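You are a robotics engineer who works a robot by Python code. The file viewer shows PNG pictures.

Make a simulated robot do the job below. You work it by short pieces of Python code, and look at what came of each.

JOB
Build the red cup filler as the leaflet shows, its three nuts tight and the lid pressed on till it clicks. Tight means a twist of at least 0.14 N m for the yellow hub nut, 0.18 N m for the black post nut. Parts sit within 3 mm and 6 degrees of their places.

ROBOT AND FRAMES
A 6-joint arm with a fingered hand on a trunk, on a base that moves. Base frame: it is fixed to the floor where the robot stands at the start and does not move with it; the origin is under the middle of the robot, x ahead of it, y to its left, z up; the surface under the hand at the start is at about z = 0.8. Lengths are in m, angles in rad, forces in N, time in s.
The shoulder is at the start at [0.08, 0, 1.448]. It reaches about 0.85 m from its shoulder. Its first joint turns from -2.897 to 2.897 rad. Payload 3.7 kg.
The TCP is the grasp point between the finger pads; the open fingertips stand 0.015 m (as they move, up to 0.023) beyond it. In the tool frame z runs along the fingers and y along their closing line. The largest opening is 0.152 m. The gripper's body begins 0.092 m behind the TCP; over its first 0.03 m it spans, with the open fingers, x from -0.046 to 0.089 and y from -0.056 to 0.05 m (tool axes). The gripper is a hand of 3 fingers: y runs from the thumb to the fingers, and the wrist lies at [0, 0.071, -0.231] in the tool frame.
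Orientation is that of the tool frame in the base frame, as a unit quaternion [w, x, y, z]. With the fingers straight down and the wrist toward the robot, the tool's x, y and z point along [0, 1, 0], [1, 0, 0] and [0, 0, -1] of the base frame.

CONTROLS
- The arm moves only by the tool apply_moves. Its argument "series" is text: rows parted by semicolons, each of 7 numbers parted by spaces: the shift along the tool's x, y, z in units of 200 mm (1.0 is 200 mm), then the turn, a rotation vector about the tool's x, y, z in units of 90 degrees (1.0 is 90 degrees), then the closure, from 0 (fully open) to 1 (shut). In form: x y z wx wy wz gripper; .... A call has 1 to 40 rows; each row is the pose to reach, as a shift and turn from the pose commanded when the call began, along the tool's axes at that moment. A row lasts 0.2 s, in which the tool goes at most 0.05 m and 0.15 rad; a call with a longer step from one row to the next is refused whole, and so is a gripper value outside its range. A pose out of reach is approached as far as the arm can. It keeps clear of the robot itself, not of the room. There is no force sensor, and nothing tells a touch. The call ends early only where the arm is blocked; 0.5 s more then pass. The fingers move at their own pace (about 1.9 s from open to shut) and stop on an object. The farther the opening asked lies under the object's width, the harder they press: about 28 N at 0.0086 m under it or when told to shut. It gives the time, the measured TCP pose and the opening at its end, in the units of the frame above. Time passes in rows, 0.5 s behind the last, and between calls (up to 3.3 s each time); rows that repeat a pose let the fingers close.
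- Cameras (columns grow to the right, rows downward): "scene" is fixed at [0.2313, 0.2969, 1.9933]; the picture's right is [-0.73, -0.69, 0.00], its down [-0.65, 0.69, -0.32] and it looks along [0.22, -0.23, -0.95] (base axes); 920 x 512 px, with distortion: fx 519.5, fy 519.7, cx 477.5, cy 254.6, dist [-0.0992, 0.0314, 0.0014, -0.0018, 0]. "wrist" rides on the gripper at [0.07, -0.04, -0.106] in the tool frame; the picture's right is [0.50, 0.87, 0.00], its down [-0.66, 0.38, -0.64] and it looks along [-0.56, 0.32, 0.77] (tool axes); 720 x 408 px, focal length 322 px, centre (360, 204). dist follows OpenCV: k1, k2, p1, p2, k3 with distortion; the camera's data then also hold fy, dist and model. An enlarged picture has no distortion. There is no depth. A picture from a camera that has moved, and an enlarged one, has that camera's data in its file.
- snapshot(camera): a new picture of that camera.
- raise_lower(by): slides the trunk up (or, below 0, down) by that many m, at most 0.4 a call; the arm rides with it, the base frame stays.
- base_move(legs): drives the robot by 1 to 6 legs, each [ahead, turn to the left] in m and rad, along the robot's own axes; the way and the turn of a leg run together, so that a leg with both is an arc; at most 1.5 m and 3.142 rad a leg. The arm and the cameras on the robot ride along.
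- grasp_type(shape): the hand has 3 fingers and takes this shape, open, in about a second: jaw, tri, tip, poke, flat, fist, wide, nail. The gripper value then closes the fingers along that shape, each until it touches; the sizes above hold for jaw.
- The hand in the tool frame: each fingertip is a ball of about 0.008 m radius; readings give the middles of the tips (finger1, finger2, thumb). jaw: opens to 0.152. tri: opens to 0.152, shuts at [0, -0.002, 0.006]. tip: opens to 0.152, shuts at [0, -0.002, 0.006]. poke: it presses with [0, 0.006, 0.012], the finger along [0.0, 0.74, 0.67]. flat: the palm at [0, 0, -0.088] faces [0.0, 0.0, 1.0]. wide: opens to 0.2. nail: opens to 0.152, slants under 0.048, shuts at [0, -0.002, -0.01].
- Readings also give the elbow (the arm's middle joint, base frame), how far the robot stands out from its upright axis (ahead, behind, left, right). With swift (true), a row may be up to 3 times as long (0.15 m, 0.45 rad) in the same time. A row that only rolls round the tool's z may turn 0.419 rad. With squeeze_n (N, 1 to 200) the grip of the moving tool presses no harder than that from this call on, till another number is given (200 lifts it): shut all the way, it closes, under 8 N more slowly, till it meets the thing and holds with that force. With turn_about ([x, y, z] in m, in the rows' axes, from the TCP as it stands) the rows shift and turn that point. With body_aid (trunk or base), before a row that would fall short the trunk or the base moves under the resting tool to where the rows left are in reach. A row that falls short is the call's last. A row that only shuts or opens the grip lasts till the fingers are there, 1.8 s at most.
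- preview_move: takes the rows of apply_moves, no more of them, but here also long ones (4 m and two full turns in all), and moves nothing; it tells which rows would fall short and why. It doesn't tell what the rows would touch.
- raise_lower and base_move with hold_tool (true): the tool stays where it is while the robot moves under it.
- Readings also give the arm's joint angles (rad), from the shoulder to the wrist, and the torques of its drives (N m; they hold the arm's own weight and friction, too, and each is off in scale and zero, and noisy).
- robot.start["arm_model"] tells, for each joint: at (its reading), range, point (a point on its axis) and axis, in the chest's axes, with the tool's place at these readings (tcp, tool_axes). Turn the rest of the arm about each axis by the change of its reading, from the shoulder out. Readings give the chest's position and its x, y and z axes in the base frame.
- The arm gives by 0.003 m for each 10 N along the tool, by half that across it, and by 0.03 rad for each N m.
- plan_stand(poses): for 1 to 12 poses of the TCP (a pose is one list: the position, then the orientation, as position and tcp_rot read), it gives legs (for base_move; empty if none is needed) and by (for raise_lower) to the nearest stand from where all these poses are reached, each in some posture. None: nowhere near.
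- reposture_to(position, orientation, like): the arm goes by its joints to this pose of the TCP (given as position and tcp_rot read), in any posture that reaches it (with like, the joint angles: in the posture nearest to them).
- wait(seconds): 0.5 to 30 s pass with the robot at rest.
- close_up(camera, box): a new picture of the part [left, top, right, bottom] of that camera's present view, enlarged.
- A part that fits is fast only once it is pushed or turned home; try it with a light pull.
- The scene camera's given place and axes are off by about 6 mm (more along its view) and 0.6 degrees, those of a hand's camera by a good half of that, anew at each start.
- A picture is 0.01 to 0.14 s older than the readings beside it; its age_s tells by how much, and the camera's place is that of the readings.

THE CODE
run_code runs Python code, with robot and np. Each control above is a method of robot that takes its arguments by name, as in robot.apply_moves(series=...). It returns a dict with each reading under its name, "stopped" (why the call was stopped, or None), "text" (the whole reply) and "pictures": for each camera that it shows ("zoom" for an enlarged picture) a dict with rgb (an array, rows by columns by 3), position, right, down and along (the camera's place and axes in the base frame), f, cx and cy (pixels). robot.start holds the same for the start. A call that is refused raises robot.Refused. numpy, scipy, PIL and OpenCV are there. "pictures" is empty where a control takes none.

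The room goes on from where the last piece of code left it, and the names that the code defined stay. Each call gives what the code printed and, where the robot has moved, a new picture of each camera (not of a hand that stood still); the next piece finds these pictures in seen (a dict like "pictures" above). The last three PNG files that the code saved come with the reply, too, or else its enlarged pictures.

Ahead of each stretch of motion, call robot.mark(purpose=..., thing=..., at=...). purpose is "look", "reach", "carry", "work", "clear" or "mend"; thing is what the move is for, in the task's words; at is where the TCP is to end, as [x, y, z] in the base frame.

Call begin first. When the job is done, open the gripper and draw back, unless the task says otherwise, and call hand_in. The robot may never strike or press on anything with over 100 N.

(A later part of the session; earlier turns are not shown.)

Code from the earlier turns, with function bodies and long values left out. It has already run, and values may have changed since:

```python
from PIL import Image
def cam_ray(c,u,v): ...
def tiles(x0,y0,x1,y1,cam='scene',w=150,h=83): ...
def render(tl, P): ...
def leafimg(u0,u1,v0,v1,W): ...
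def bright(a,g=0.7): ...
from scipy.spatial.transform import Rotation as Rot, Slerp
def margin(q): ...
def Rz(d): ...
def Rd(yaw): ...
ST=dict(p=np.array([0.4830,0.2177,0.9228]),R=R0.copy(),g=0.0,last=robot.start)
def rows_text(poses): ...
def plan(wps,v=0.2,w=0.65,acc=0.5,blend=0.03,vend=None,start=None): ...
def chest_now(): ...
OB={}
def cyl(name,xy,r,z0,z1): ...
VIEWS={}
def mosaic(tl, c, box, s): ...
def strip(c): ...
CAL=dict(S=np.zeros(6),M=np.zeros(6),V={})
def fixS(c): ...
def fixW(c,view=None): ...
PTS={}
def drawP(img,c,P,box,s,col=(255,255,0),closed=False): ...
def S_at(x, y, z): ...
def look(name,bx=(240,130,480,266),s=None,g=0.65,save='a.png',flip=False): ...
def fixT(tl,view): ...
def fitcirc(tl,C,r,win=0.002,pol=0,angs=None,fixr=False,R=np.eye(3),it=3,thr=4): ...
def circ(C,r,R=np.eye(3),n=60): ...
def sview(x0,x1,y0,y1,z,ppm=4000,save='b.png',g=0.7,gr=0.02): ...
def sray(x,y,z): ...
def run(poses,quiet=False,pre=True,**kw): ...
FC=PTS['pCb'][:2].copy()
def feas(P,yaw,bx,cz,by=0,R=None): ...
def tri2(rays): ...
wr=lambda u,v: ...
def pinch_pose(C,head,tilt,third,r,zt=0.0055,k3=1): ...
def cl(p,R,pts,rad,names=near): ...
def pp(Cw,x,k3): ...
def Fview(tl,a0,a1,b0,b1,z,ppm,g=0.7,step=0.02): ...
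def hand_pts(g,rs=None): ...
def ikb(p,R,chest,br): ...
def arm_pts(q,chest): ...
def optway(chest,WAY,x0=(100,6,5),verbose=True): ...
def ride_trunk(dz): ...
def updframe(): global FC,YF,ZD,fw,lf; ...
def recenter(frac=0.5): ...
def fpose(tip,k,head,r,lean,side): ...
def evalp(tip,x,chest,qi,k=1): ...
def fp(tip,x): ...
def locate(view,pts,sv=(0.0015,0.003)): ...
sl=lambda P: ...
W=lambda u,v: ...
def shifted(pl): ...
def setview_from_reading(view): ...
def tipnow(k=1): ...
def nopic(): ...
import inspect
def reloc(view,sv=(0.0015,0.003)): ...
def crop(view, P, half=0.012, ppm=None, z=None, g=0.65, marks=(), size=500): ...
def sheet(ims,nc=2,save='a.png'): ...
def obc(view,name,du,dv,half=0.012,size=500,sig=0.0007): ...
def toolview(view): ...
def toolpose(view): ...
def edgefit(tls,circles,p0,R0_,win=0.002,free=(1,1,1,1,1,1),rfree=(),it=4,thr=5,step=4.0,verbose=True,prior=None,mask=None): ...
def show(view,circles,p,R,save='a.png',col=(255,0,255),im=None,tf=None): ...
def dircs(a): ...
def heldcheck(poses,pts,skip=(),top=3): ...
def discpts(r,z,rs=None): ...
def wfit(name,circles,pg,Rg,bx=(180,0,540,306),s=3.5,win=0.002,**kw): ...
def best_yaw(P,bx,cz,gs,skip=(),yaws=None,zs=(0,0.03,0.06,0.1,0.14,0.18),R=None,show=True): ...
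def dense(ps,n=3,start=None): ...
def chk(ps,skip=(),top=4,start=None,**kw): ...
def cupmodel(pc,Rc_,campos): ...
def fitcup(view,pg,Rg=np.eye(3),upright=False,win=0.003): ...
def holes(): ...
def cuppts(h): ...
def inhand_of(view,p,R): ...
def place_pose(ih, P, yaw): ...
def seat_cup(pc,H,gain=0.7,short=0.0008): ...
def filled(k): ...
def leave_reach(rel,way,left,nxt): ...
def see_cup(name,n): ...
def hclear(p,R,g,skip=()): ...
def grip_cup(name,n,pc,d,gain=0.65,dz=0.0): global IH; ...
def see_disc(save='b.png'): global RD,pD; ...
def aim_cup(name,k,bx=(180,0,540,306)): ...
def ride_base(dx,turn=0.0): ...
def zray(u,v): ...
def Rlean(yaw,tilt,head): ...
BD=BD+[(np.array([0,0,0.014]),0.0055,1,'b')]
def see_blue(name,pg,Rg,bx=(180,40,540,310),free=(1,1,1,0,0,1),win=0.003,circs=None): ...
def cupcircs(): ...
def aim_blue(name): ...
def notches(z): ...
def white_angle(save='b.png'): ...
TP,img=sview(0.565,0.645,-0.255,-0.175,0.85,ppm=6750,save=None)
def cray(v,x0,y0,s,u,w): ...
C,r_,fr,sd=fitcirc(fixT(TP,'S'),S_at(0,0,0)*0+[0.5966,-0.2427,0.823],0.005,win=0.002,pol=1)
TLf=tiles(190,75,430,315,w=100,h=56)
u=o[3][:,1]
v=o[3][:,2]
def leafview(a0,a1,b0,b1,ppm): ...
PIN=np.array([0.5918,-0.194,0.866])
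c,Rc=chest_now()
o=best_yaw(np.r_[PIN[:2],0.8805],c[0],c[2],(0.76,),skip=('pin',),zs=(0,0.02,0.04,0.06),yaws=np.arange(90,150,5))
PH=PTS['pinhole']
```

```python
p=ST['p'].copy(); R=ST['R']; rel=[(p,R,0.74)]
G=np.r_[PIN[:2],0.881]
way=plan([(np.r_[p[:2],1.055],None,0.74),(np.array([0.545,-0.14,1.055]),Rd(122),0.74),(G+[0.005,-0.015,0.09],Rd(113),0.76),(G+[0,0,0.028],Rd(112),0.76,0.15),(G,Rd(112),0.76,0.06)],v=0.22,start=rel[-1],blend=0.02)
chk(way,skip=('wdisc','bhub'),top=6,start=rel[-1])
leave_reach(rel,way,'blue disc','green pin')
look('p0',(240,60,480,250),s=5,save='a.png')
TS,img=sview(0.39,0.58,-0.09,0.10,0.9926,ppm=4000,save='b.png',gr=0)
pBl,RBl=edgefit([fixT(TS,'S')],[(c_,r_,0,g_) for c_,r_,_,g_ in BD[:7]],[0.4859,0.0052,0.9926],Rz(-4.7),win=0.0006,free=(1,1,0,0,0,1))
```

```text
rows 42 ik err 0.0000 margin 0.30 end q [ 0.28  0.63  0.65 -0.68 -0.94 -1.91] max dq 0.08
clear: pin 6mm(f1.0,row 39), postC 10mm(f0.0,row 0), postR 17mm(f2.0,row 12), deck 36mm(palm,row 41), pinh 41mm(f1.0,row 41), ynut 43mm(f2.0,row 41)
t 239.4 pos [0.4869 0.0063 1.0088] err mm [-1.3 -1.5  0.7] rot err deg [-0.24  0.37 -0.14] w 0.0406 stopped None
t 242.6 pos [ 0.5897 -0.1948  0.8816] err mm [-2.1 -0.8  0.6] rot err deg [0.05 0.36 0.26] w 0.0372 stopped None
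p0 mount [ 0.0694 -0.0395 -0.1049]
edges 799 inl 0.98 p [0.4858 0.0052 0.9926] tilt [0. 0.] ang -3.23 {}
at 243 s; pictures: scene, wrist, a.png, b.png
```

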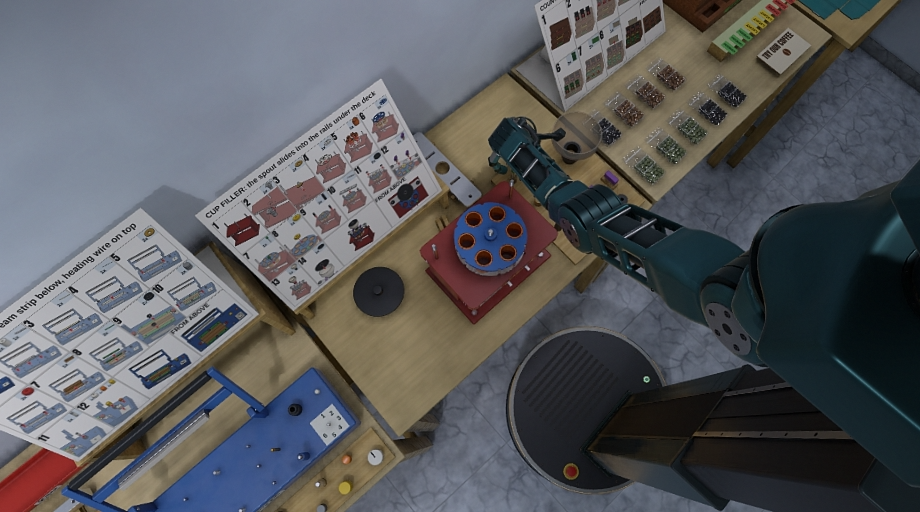

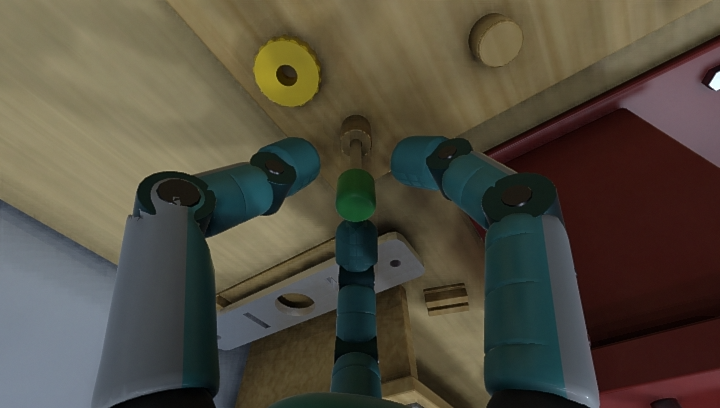

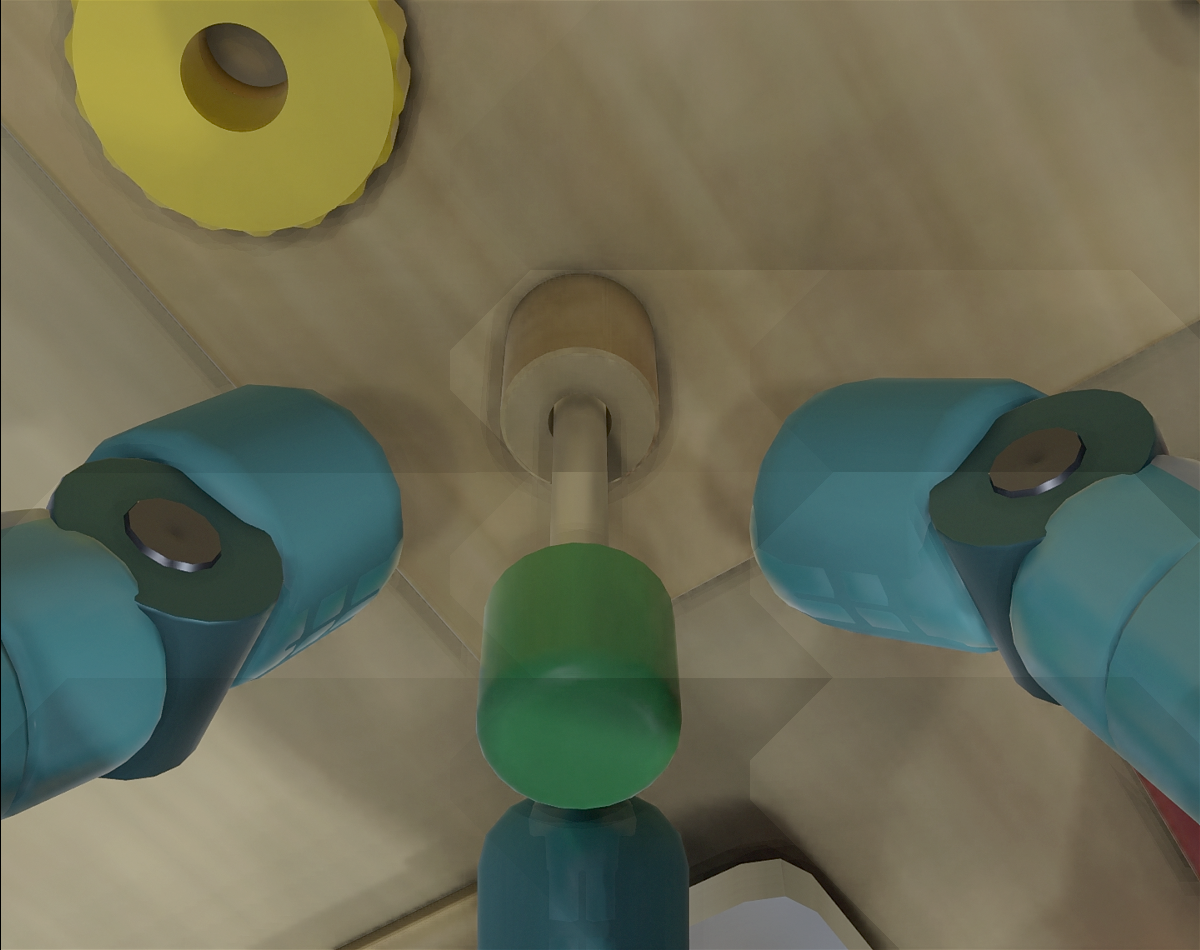

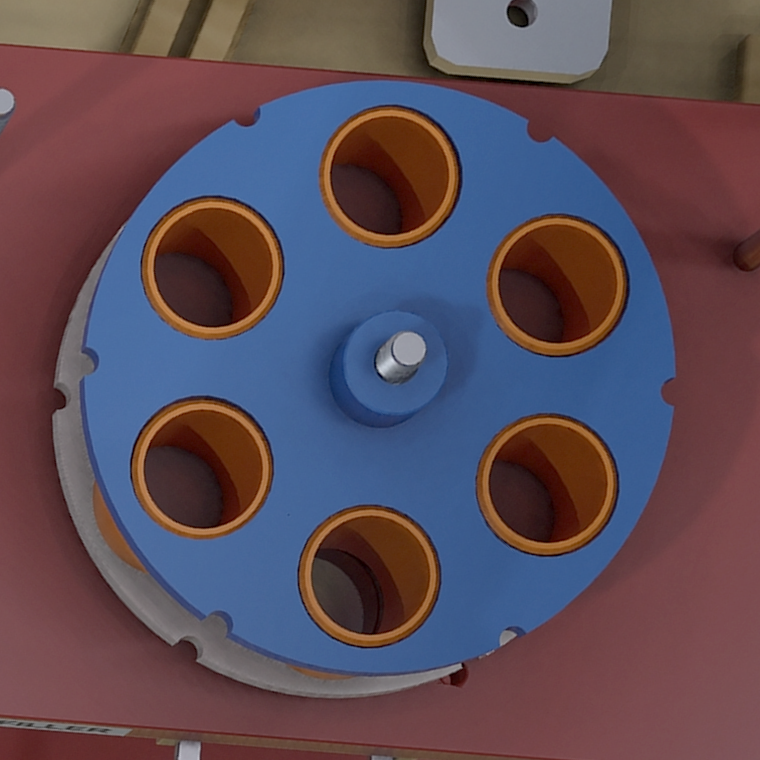

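```python
white_angle('b.png')
V=VIEWS['p0']; tl=fixT(V['tl'],'p0'); pt,Rt_=toolpose('p0')
Cy,r_,fr,sd=fitcirc(tl,[0.5966,-0.2426,0.823],0.0053,win=0.002,pol=1); print('ynut',Cy,r_,fr)
Ch,r_,fr,sd=fitcirc(tl,[0.5916,-0.194,0.829],0.009,win=0.002); print('holder',Ch,r_,fr)
hd=232
for z in (0.864,0.866,0.868):
    Ck,r_,fr,sd=fitcirc(tl,[0.5916,-0.194,z],0.008,win=0.002,angs=hd+np.arange(-70,71,3.0)); print('knob bottom',Ck,r_,fr)
im=V['img'].copy(); c=fixW(V['c'],'p0')
for z,r_ in ((0.866,0.008),(0.8805,0.008),(0.884,0.0055),(0.829,0.009),(0.829,0.003),(0.809,0.009),(0.86,0.003)): drawP(im,c,circ(np.r_[Ch[:2],z],r_),V['bx'],V['s'],(255,0,255))
Image.fromarray(im).save('a.png'); print(pt,(Ch-pt-Rt_@[0,0,0.006])*1000)
```

```text
edges 60 inl 0.40 p [0.4855 0.0053 0.9586] tilt [0. 0.] ang -3.16 {}
ynut [ 0.597  -0.2417  0.823 ] 0.0053855213522913 1.0
holder [ 0.5915 -0.1924  0.829 ] 0.008895380019296652 0.7833333333333333
knob bottom [ 0.593  -0.1904  0.864 ] 0.009147250315922431 1.0
knob bottom [ 0.5921 -0.1915  0.866 ] 0.008994864045875722 1.0
knob bottom [ 0.5912 -0.1927  0.868 ] 0.00885364080534212 1.0
[ 0.5902 -0.1936  0.8812] [  1.2823   1.2145 -46.1571]
at 243 s; pictures: b.png, a.png
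```

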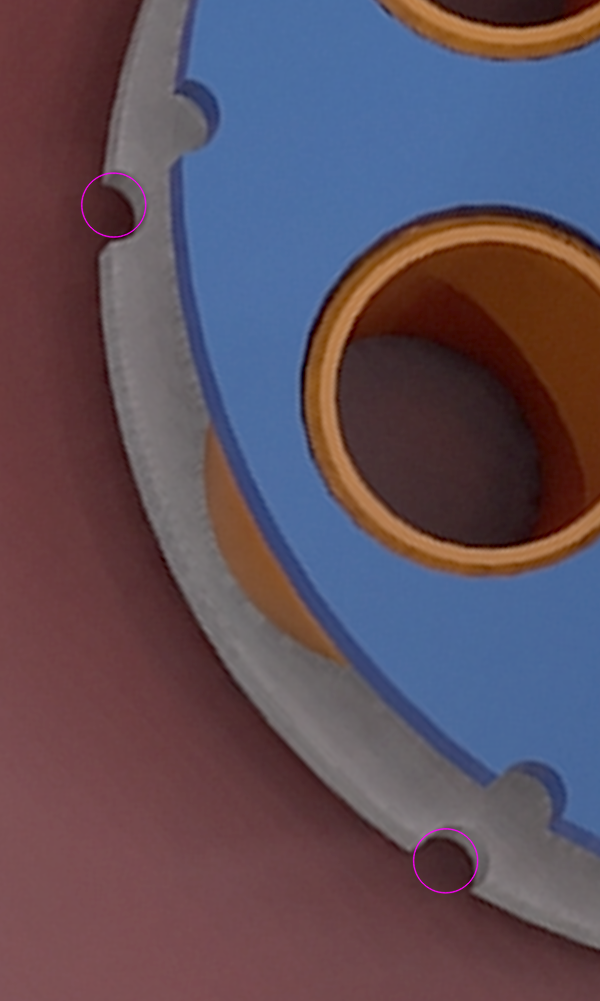

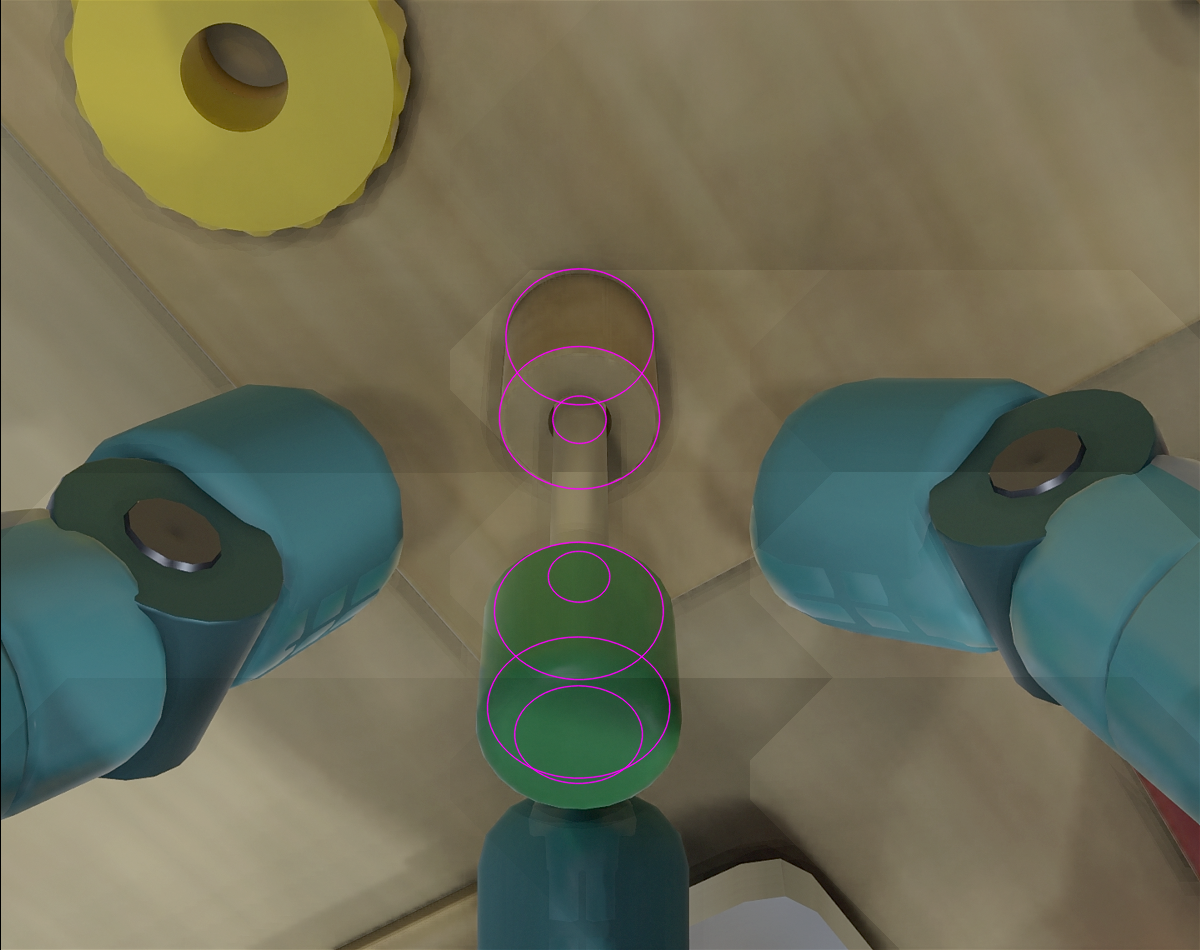

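```python
pg=ST['p']+[0.0011,0.001,0.0015]
r=run([(pg,ST['R'],0.80),(pg,ST['R'],1.0)],squeeze_n=12); print(r['fingertips'])
look('p1',(240,60,480,250),s=5,save='a.png')
V=VIEWS['p1']; tl=fixT(V['tl'],'p1'); pt,Rt_=toolpose('p1')
Cy,r_,fr,sd=fitcirc(tl,[0.5966,-0.2426,0.823],0.0053,win=0.002,pol=1); print('ynut',Cy,r_,fr)
Ch,r_,fr,sd=fitcirc(tl,[0.5916,-0.193,0.829],0.009,win=0.002); print('holder',Ch,r_,fr)
Ck,r_,fr,sd=fitcirc(tl,[0.5916,-0.193,0.867],0.009,win=0.002,angs=232+np.arange(-50,51,3.0),fixr=True); print('knob bottom',Ck,r_,fr); print(pt)
```

```text
t 244.2 pos [ 0.5904 -0.1956  0.8821] err mm [-2.5 -2.6 -0.4] rot err deg [0.05 0.36 0.37] w 0.015 stopped None
[[0.012, 0.006, 0.0064], [-0.0134, 0.0078, 0.0053], [-0.0002, -0.0144, 0.005]]
p1 mount [ 0.0701 -0.0395 -0.105 ]
ynut [ 0.5967 -0.2423  0.823 ] 0.005376201604453423 1.0
holder [ 0.5911 -0.1931  0.829 ] 0.008871017284842417 0.85
knob bottom [ 0.5918 -0.1932  0.867 ] 0.009 0.7941176470588235
[ 0.5907 -0.195   0.8818]
at 244 s; pictures: scene, wrist, a.png
```

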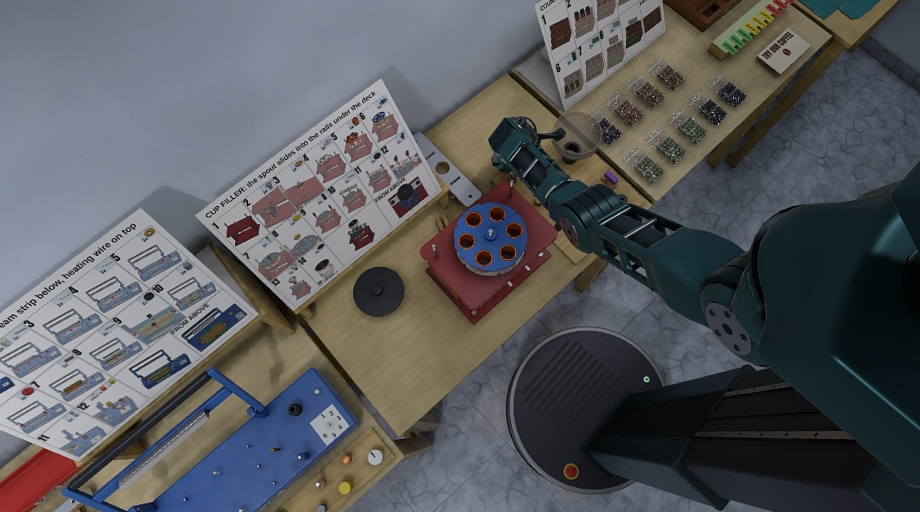

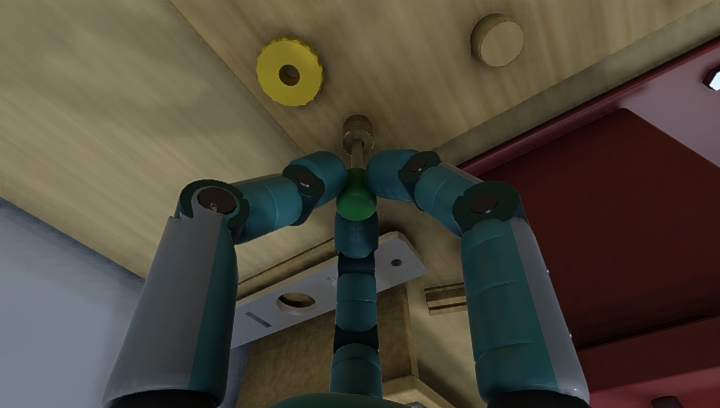

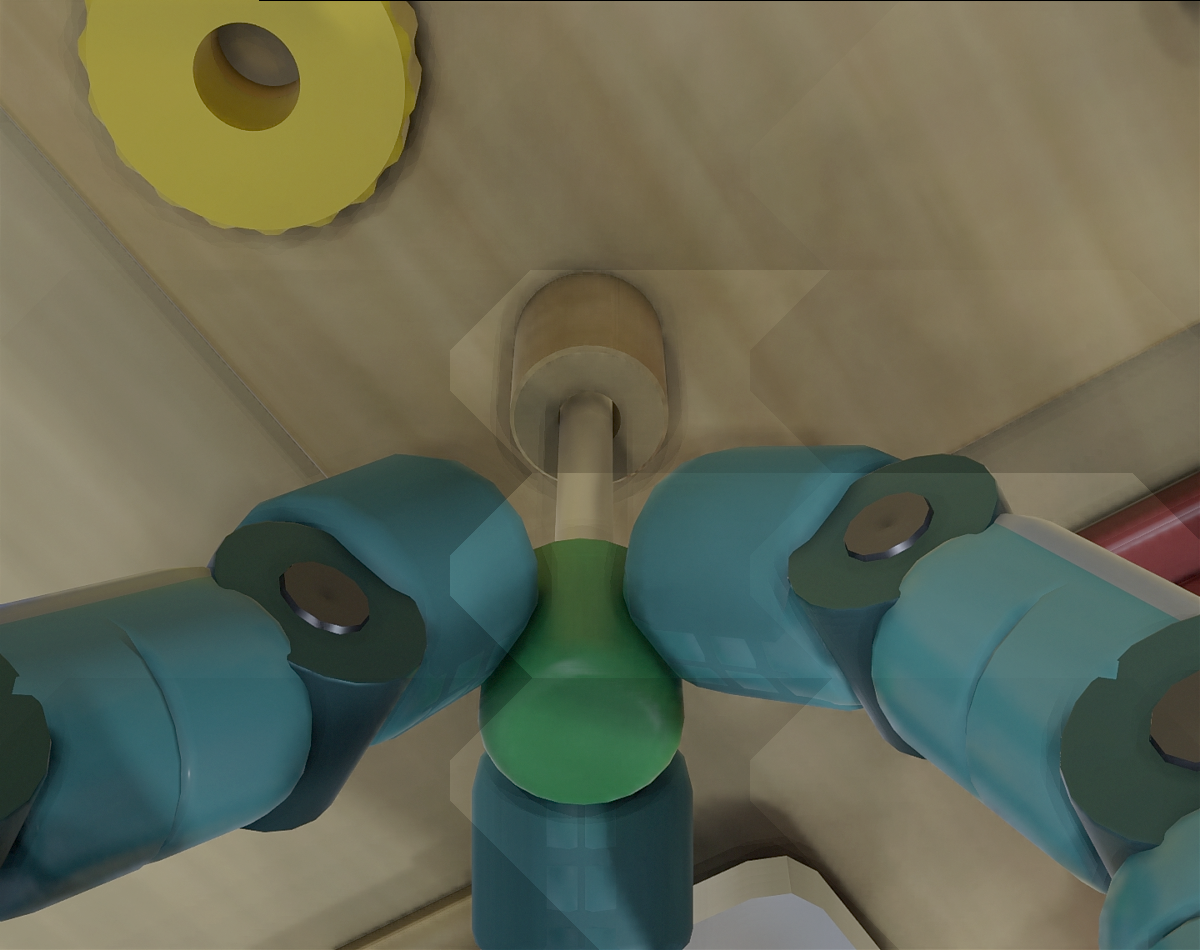

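```python
OB.pop('pin'); p=ST['p'].copy()
robot.mark(purpose='carry',thing='green pin',at=[float(PH[0]),float(PH[1]),1.008])
ps=plan([(p+[0,0,0.025],None,1.0,0.04),(p+[0.0,-0.006,0.06],None,1.0,0.12)],v=0.12,blend=0.005); chk([(a,b,0.85) for a,b,_ in ps],top=3,start=(p,ST['R'],0.85)); r=run(ps); print(r['fingertips'])
look('p2',(240,60,480,250),s=5,save='a.png');
```

```text
rows 18 ik err 0.0000 margin 0.65 end q [ 0.29  0.56  1.03 -0.58 -1.18 -2.13] max dq 0.03
clear: deck 39mm(palm,row 0), postR 44mm(forearm,row 0), pinh 45mm(f0.0,row 0)
t 245.8 pos [ 0.59   -0.1994  0.9436] err mm [-2.9 -0.4  1.1] rot err deg [-0.07  0.34  0.37] w 0.0146 stopped None
[[0.0111, 0.007, 0.0061], [-0.0134, 0.0078, 0.0053], [0.0002, -0.0126, 0.0054]]
p2 mount [ 0.0723 -0.041  -0.1049]
at 246 s; pictures: scene, wrist, a.png
```

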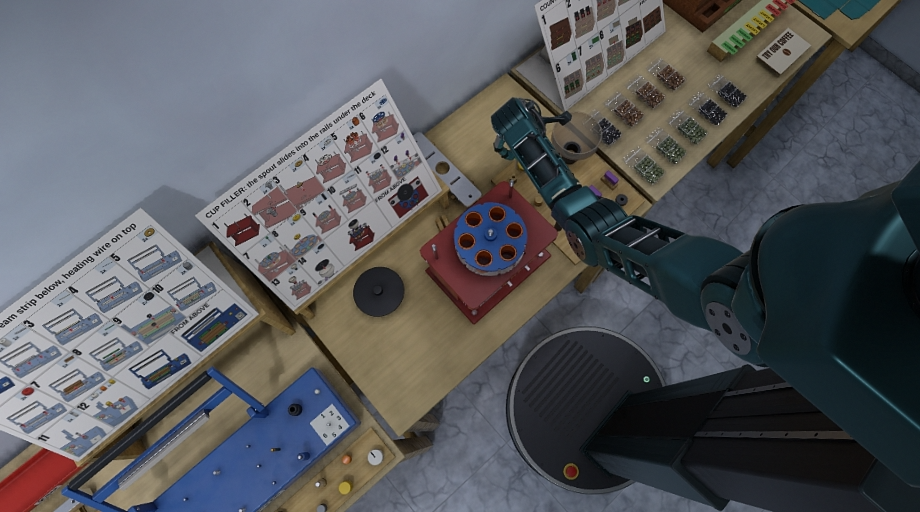

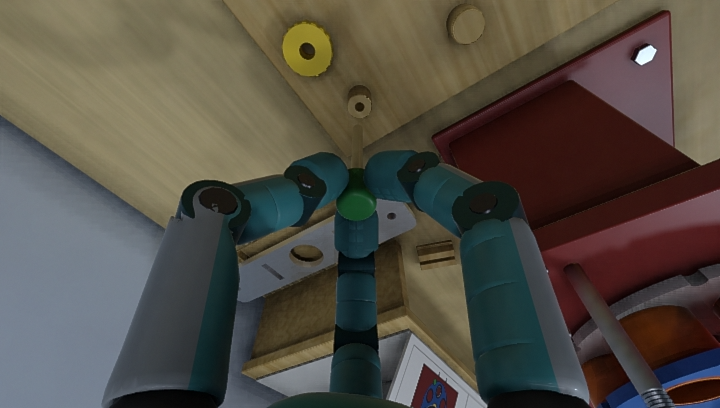

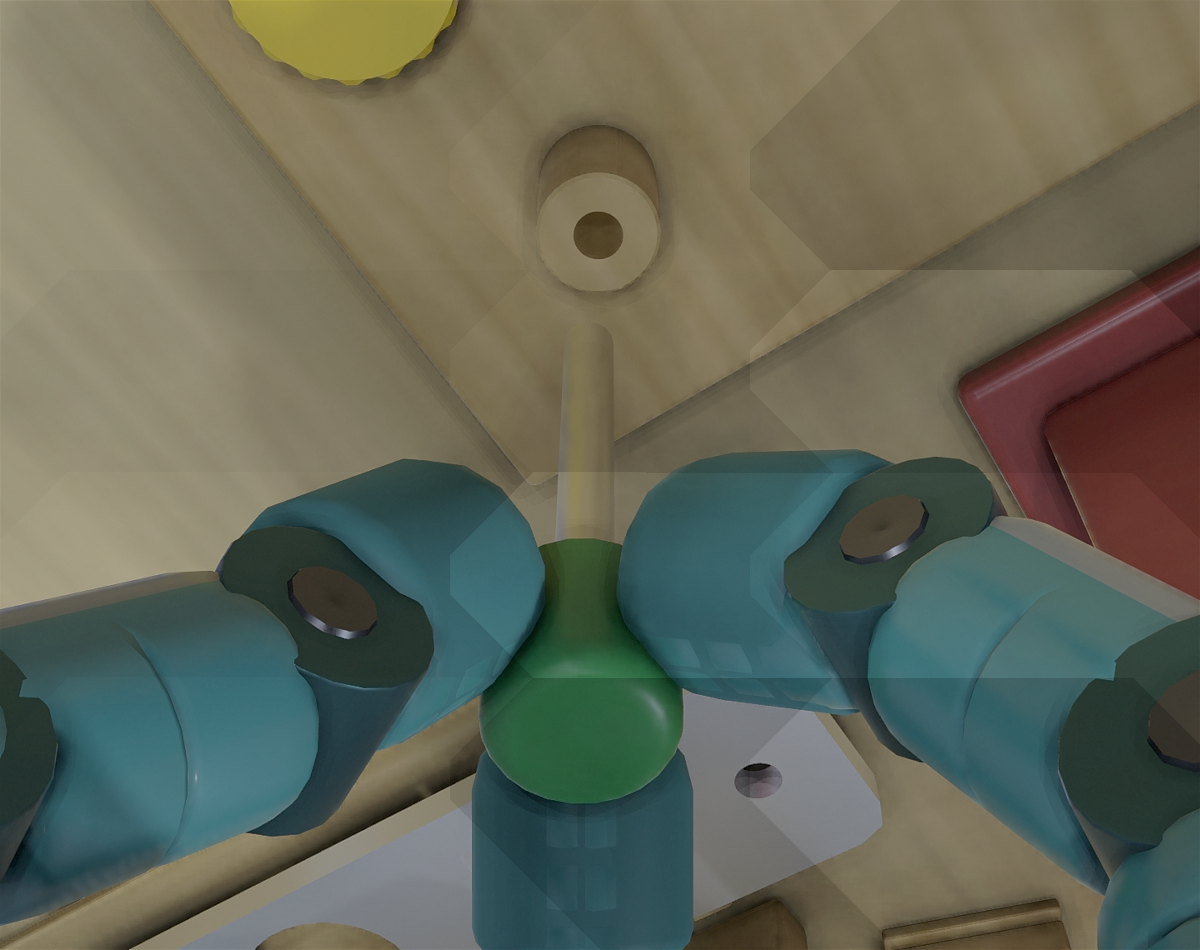

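```python
pt,Rt_=toolpose('p1'); Kt=Rt_.T@(np.array([0.5918,-0.1932,0.867])-pt); Ht=Rt_.T@(np.array([0.59145,-0.1934,0.829])-pt); ax=(Ht-Kt)/np.linalg.norm(Ht-Kt); print(Kt*1000,np.degrees(ax[:2]))
def ring(Cc,axis,r_,n=40):
    a=np.cross(axis,[1,0,0]); a/=np.linalg.norm(a); b=np.cross(axis,a); t=np.linspace(0,2*np.pi,n); return Cc+r_*(np.cos(t)[:,None]*a+np.sin(t)[:,None]*b)
def pinshow(view,Kt,ax,Ls=(0.03,0.055,0.057),bx=(335,110,381,180),s=14,save=None):
    V=VIEWS[view]; pt,Rt_=toolpose(view); c=fixW(V['c'],view); im=bright(mosaic(V['tl'],V['c'],bx,s),0.6)
    drawP(im,c,ring(pt+Rt_@Kt,Rt_@ax,0.009),bx,s,(255,0,255))
    for L in Ls: drawP(im,c,ring(pt+Rt_@(Kt+ax*L),Rt_@ax,0.003),bx,s,(255,0,255))
    return im
V=VIEWS['p2']; sheet([pinshow('p2',Kt,ax),bright(mosaic(V['tl'],V['c'],(335,110,381,180),14),0.6)])
```

```text
[-1.8314  1.2325 14.7575] [ 0.2297 -0.1288]
at 246 s; pictures: a.png
```

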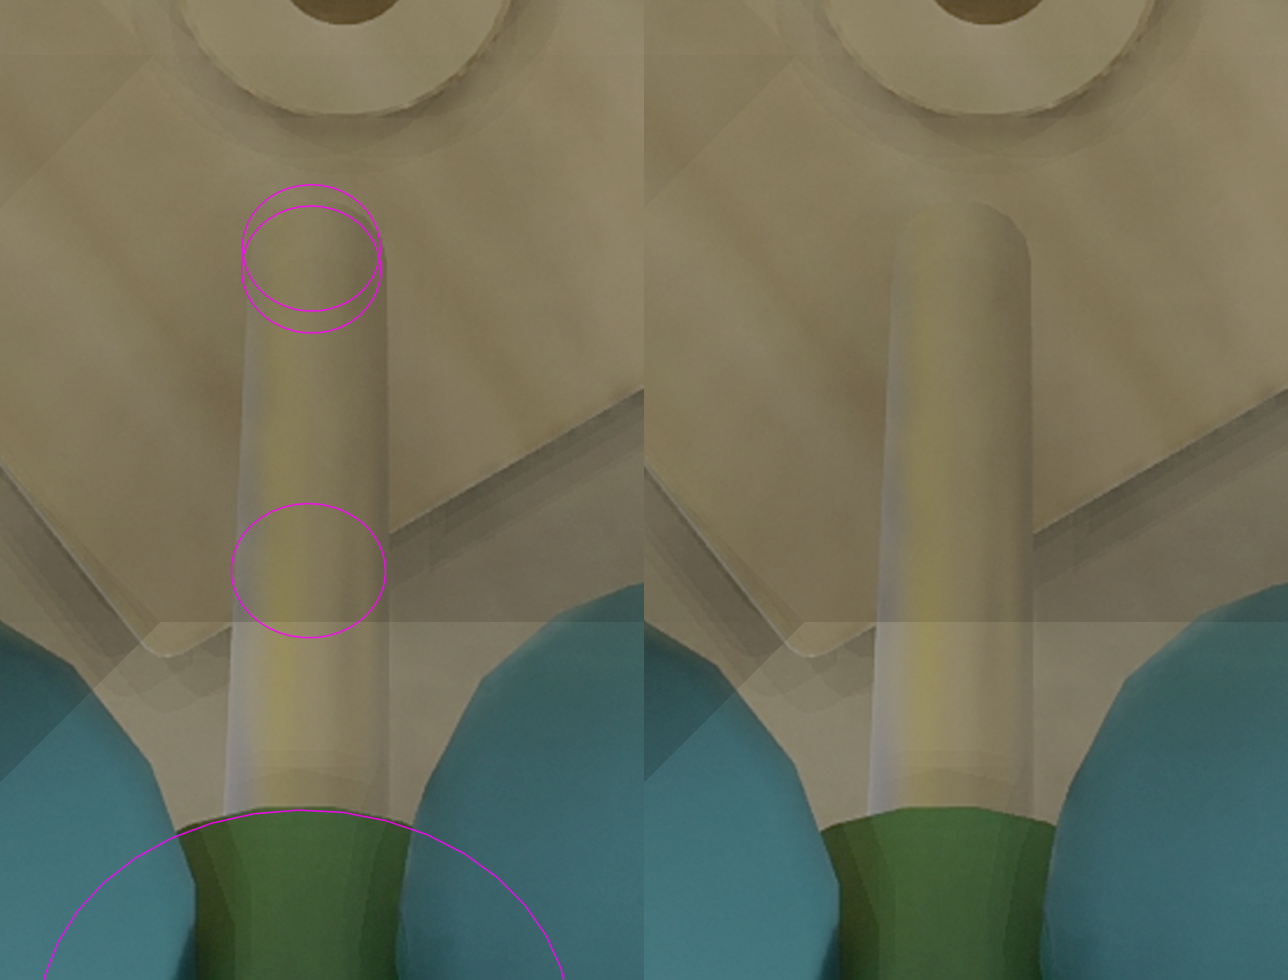

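```python
Kt=np.array([-0.00145,0.00105,0.0142]); rt=np.array([0.5,0.866,0]); ax=ax+rt*0.0003/0.055; ax/=np.linalg.norm(ax); LP=0.057
TIP=Kt+ax*LP
def pin_pose(P,yaw):
    R=Rd(yaw); w=np.cross(R@ax,[0,0,-1]); R=Rot.from_rotvec(w).as_matrix()@R; return np.array(P)-R@TIP,R
aN=-3.2-150
P0=np.r_[pBl[:2]+0.0845*dircs(aN)[:2],0.9496+0.005]
pp_,Rp=pin_pose(P0,132); p=ST['p'].copy(); print(pp_)
ps=plan([(np.array([0.56,-0.20,1.03]),Rd(116),1.0),(np.array([0.45,-0.15,1.045]),Rd(124),1.0),(pp_+0.012*dircs(aN)+[0,0,0.012],Rp,1.0),(pp_,Rp,1.0,0.05)],v=0.2,blend=0.025)
chk([(a,b,0.85) for a,b,_ in ps],top=4,start=(p,ST['R'],0.85)); heldcheck(ps,np.vstack([ring(Kt+ax*L,ax,0.003,8) for L in np.linspace(0,0.057,12)]),top=4)
print(robot.preview_move(series=rows_text(ps))['text'][:60]); nopic()
```

```text
[ 0.4099 -0.0347  1.0258]
rows 39 ik err 0.0000 margin 0.26 end q [-0.06 -0.05  2.25 -0.53 -1.7  -2.44] max dq 0.06
clear: wdisc 23mm(f1.0,row 38), postR 35mm(f1.1,row 15), bhub 51mm(f1.1,row 38), postC 54mm(f1.1,row 38)
held: deck 4mm(row 12), wdisc 8mm(row 12), railR 19mm(row 12), flange 23mm(row 12)
every row is in reach
fingertips at the last pose, as now be
at 246 s; pictures: scene, wrist, x.png
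```

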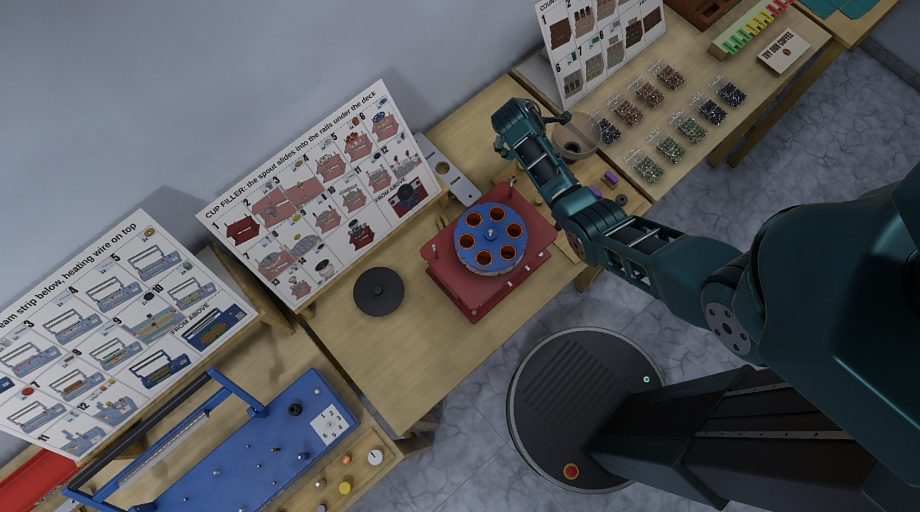

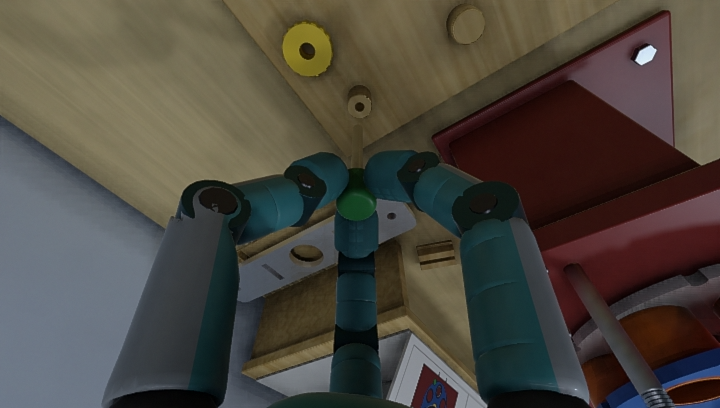

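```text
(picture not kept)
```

```python
r=run(ps)
def aim_pin(name):
    global pBv,RBv
    look(name,(120,50,480,320),s=3.8,save=None); V=VIEWS[name]; CAL['V'][name]=np.zeros(6); tl=fixT(V['tl'],name)
    pBv,RBv=edgefit([tl],[(c_,r_,0,g_) for c_,r_,_,g_ in BD[:7]],pBl,RBl,win=0.003,free=(1,1,1,0,0,1),it=6)
    pt,Rt_=toolpose(name); off=pBv-pBl; print('view off',(off*1000).round(1))
    tip=pt+Rt_@TIP; kb=pt+Rt_@Kt; a=Rt_@ax
    im=show(name,BD[:7]+[(c_,r_) for c_,r_,*_ in notches(0)]+[(c_,r_) for c_,r_,*_ in notches(-0.034)],pBv,RBv,save=None); c=fixW(V['c'],name)
    drawP(im,c,circ(PH+off,0.0034),V['bx'],V['s'],(255,255,0))
    for L in (0,0.0555): drawP(im,c,ring(kb+a*L,a,0.003),V['bx'],V['s'],(0,255,255))
    Image.fromarray(im).save('a.png')
    bx=(325,105,385,185); im=bright(mosaic(V['tl'],V['c'],bx,12),0.6); im0=im.copy()
    drawP(im,c,circ(PH+off,0.0034),bx,12,(255,255,0))
    for z in (0,-0.034):
        for c_,r_,*_ in notches(z): drawP(im,c,pBv+circ(c_,r_)@RBv.T,bx,12,(255,0,255))
    drawP(im,c,ring(kb+a*0.0555,a,0.003),bx,12,(0,255,255)); sheet([im,im0],save='b.png')
    d=tip-(PH+off); print('tip - pin hole mm',(d*1000).round(2),'radial %.2f tangential %.2f'%(d@dircs(-154.6)*1000,d@dircs(-64.6)*1000),'lean',np.degrees(-a[:2]).round(2))
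    return tip-off,a
tip,a=aim_pin('p3')
```

```text
t 248.9 pos [ 0.4069 -0.0359  1.0263] err mm [-3.  -1.2  0.5] rot err deg [ 0.21  0.4  -0.06] w 0.0146 stopped None
p3 mount [ 0.0712 -0.0401 -0.1049]
edges 453 inl 0.90 p [0.4861 0.0053 0.9919] tilt [0. 0.] ang -3.22 {}
view off [ 0.4  0.1 -0.7]
tip - pin hole mm [-13.36  -8.31   5.79] radial 15.63 tangential 1.78 lean [ 0.35 -0.14]
at 249 s; pictures: scene, wrist, a.png, b.png
```

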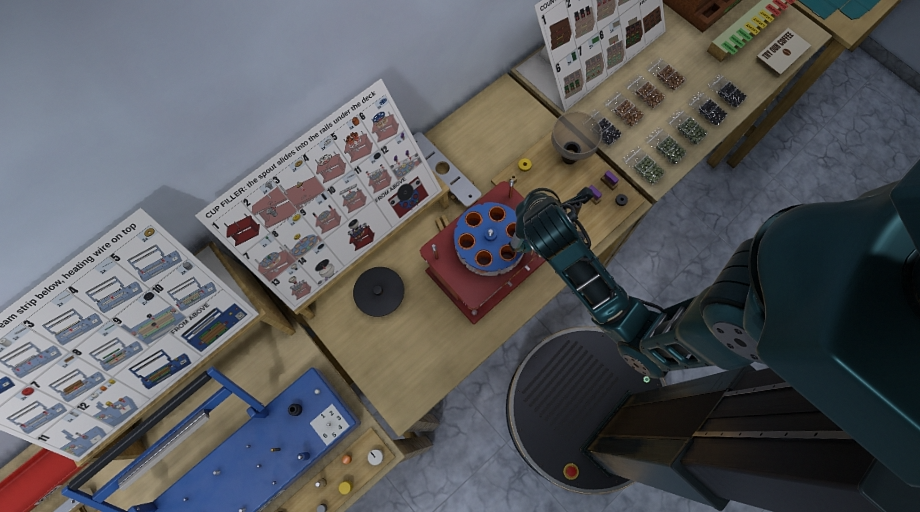

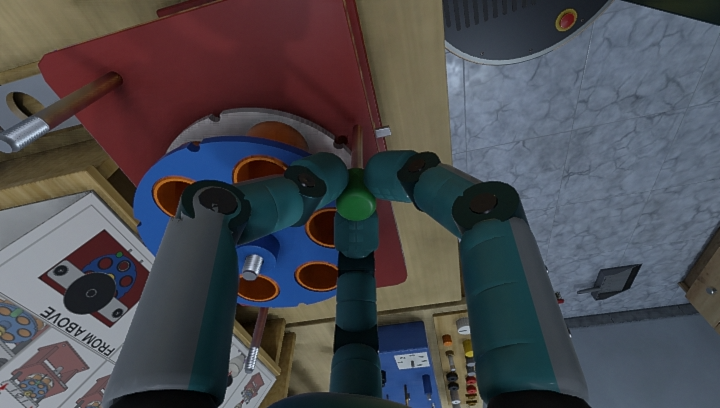

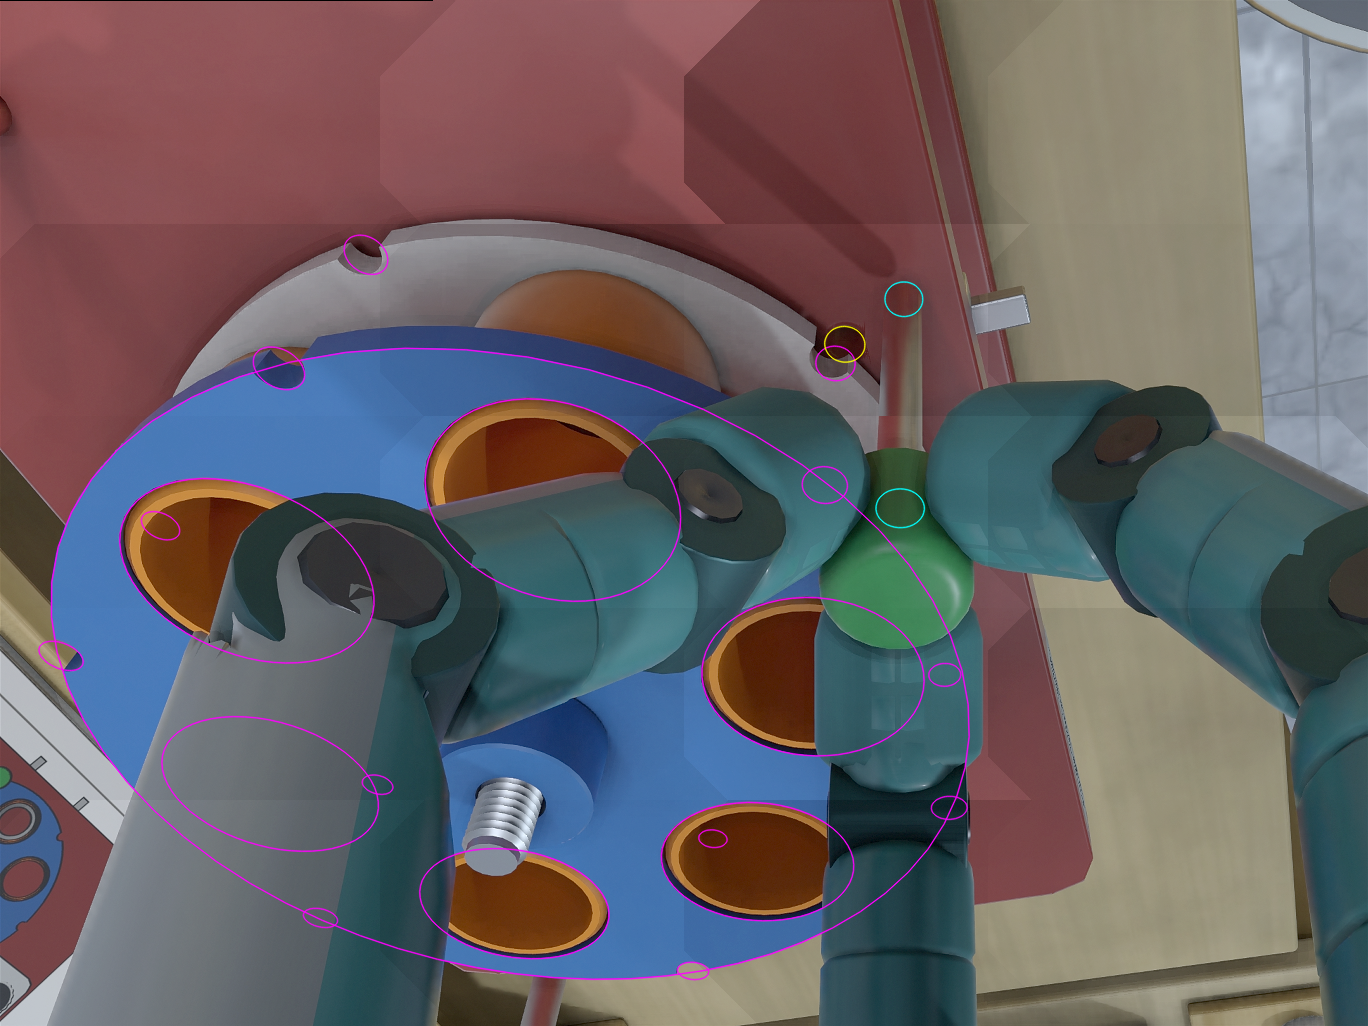

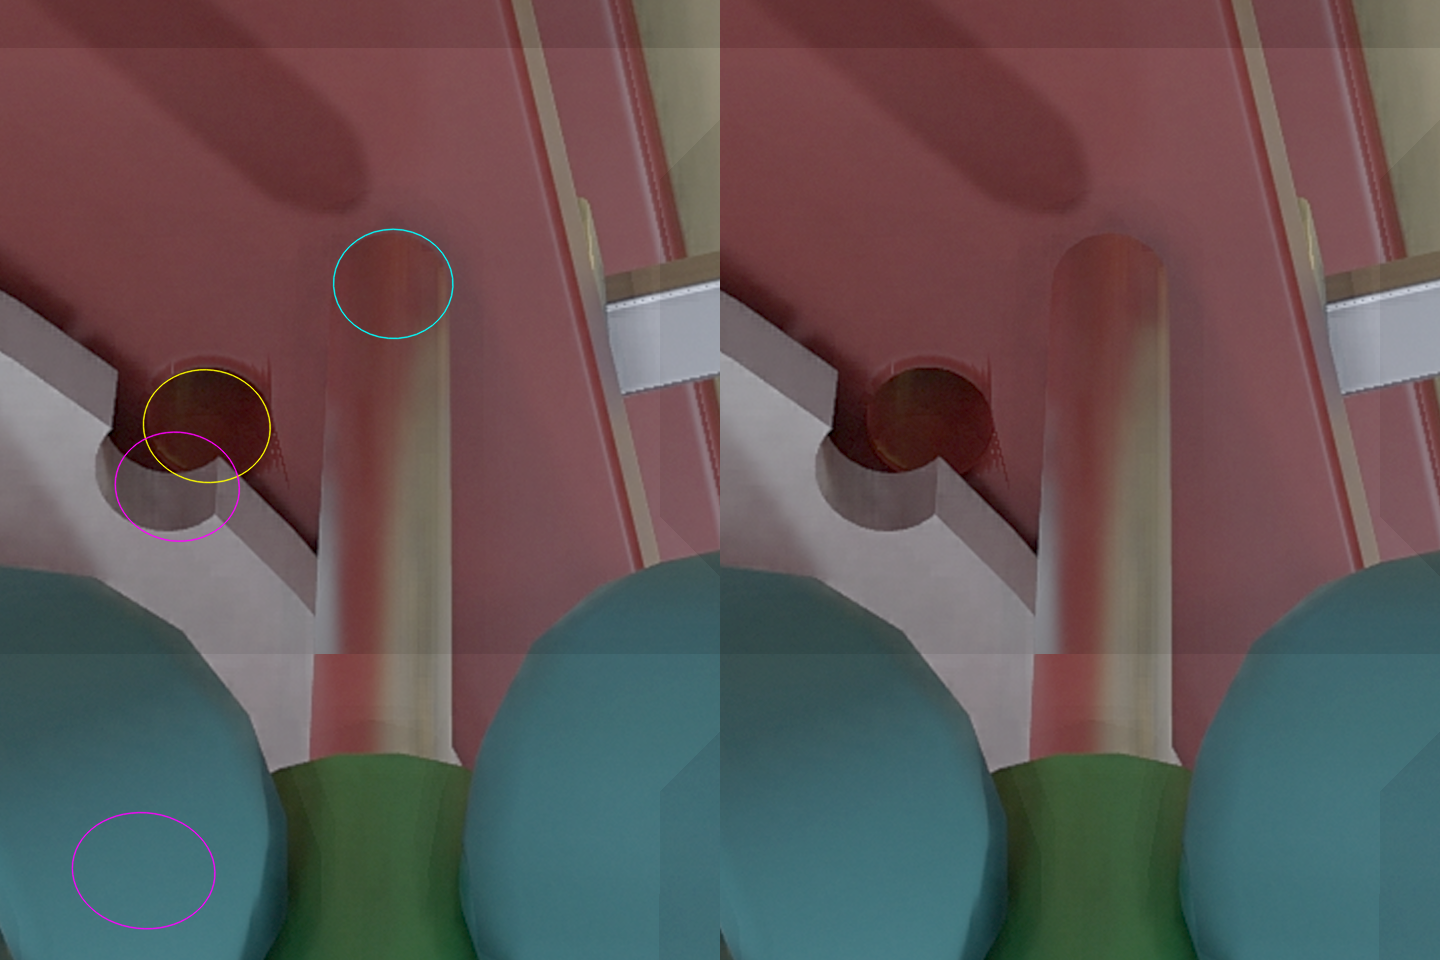

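```python
import inspect
tip,a=aim_pin('p3b')
```

```text
p3b mount [ 0.0712 -0.0401 -0.1049]
edges 451 inl 0.90 p [0.4861 0.0053 0.9919] tilt [0. 0.] ang -3.22 {}
view off [ 0.4  0.1 -0.7]
tip - pin hole mm [-13.36  -8.31   5.8 ] radial 15.63 tangential 1.78 lean [ 0.35 -0.14]
at 249 s; pictures: a.png, b.png
```

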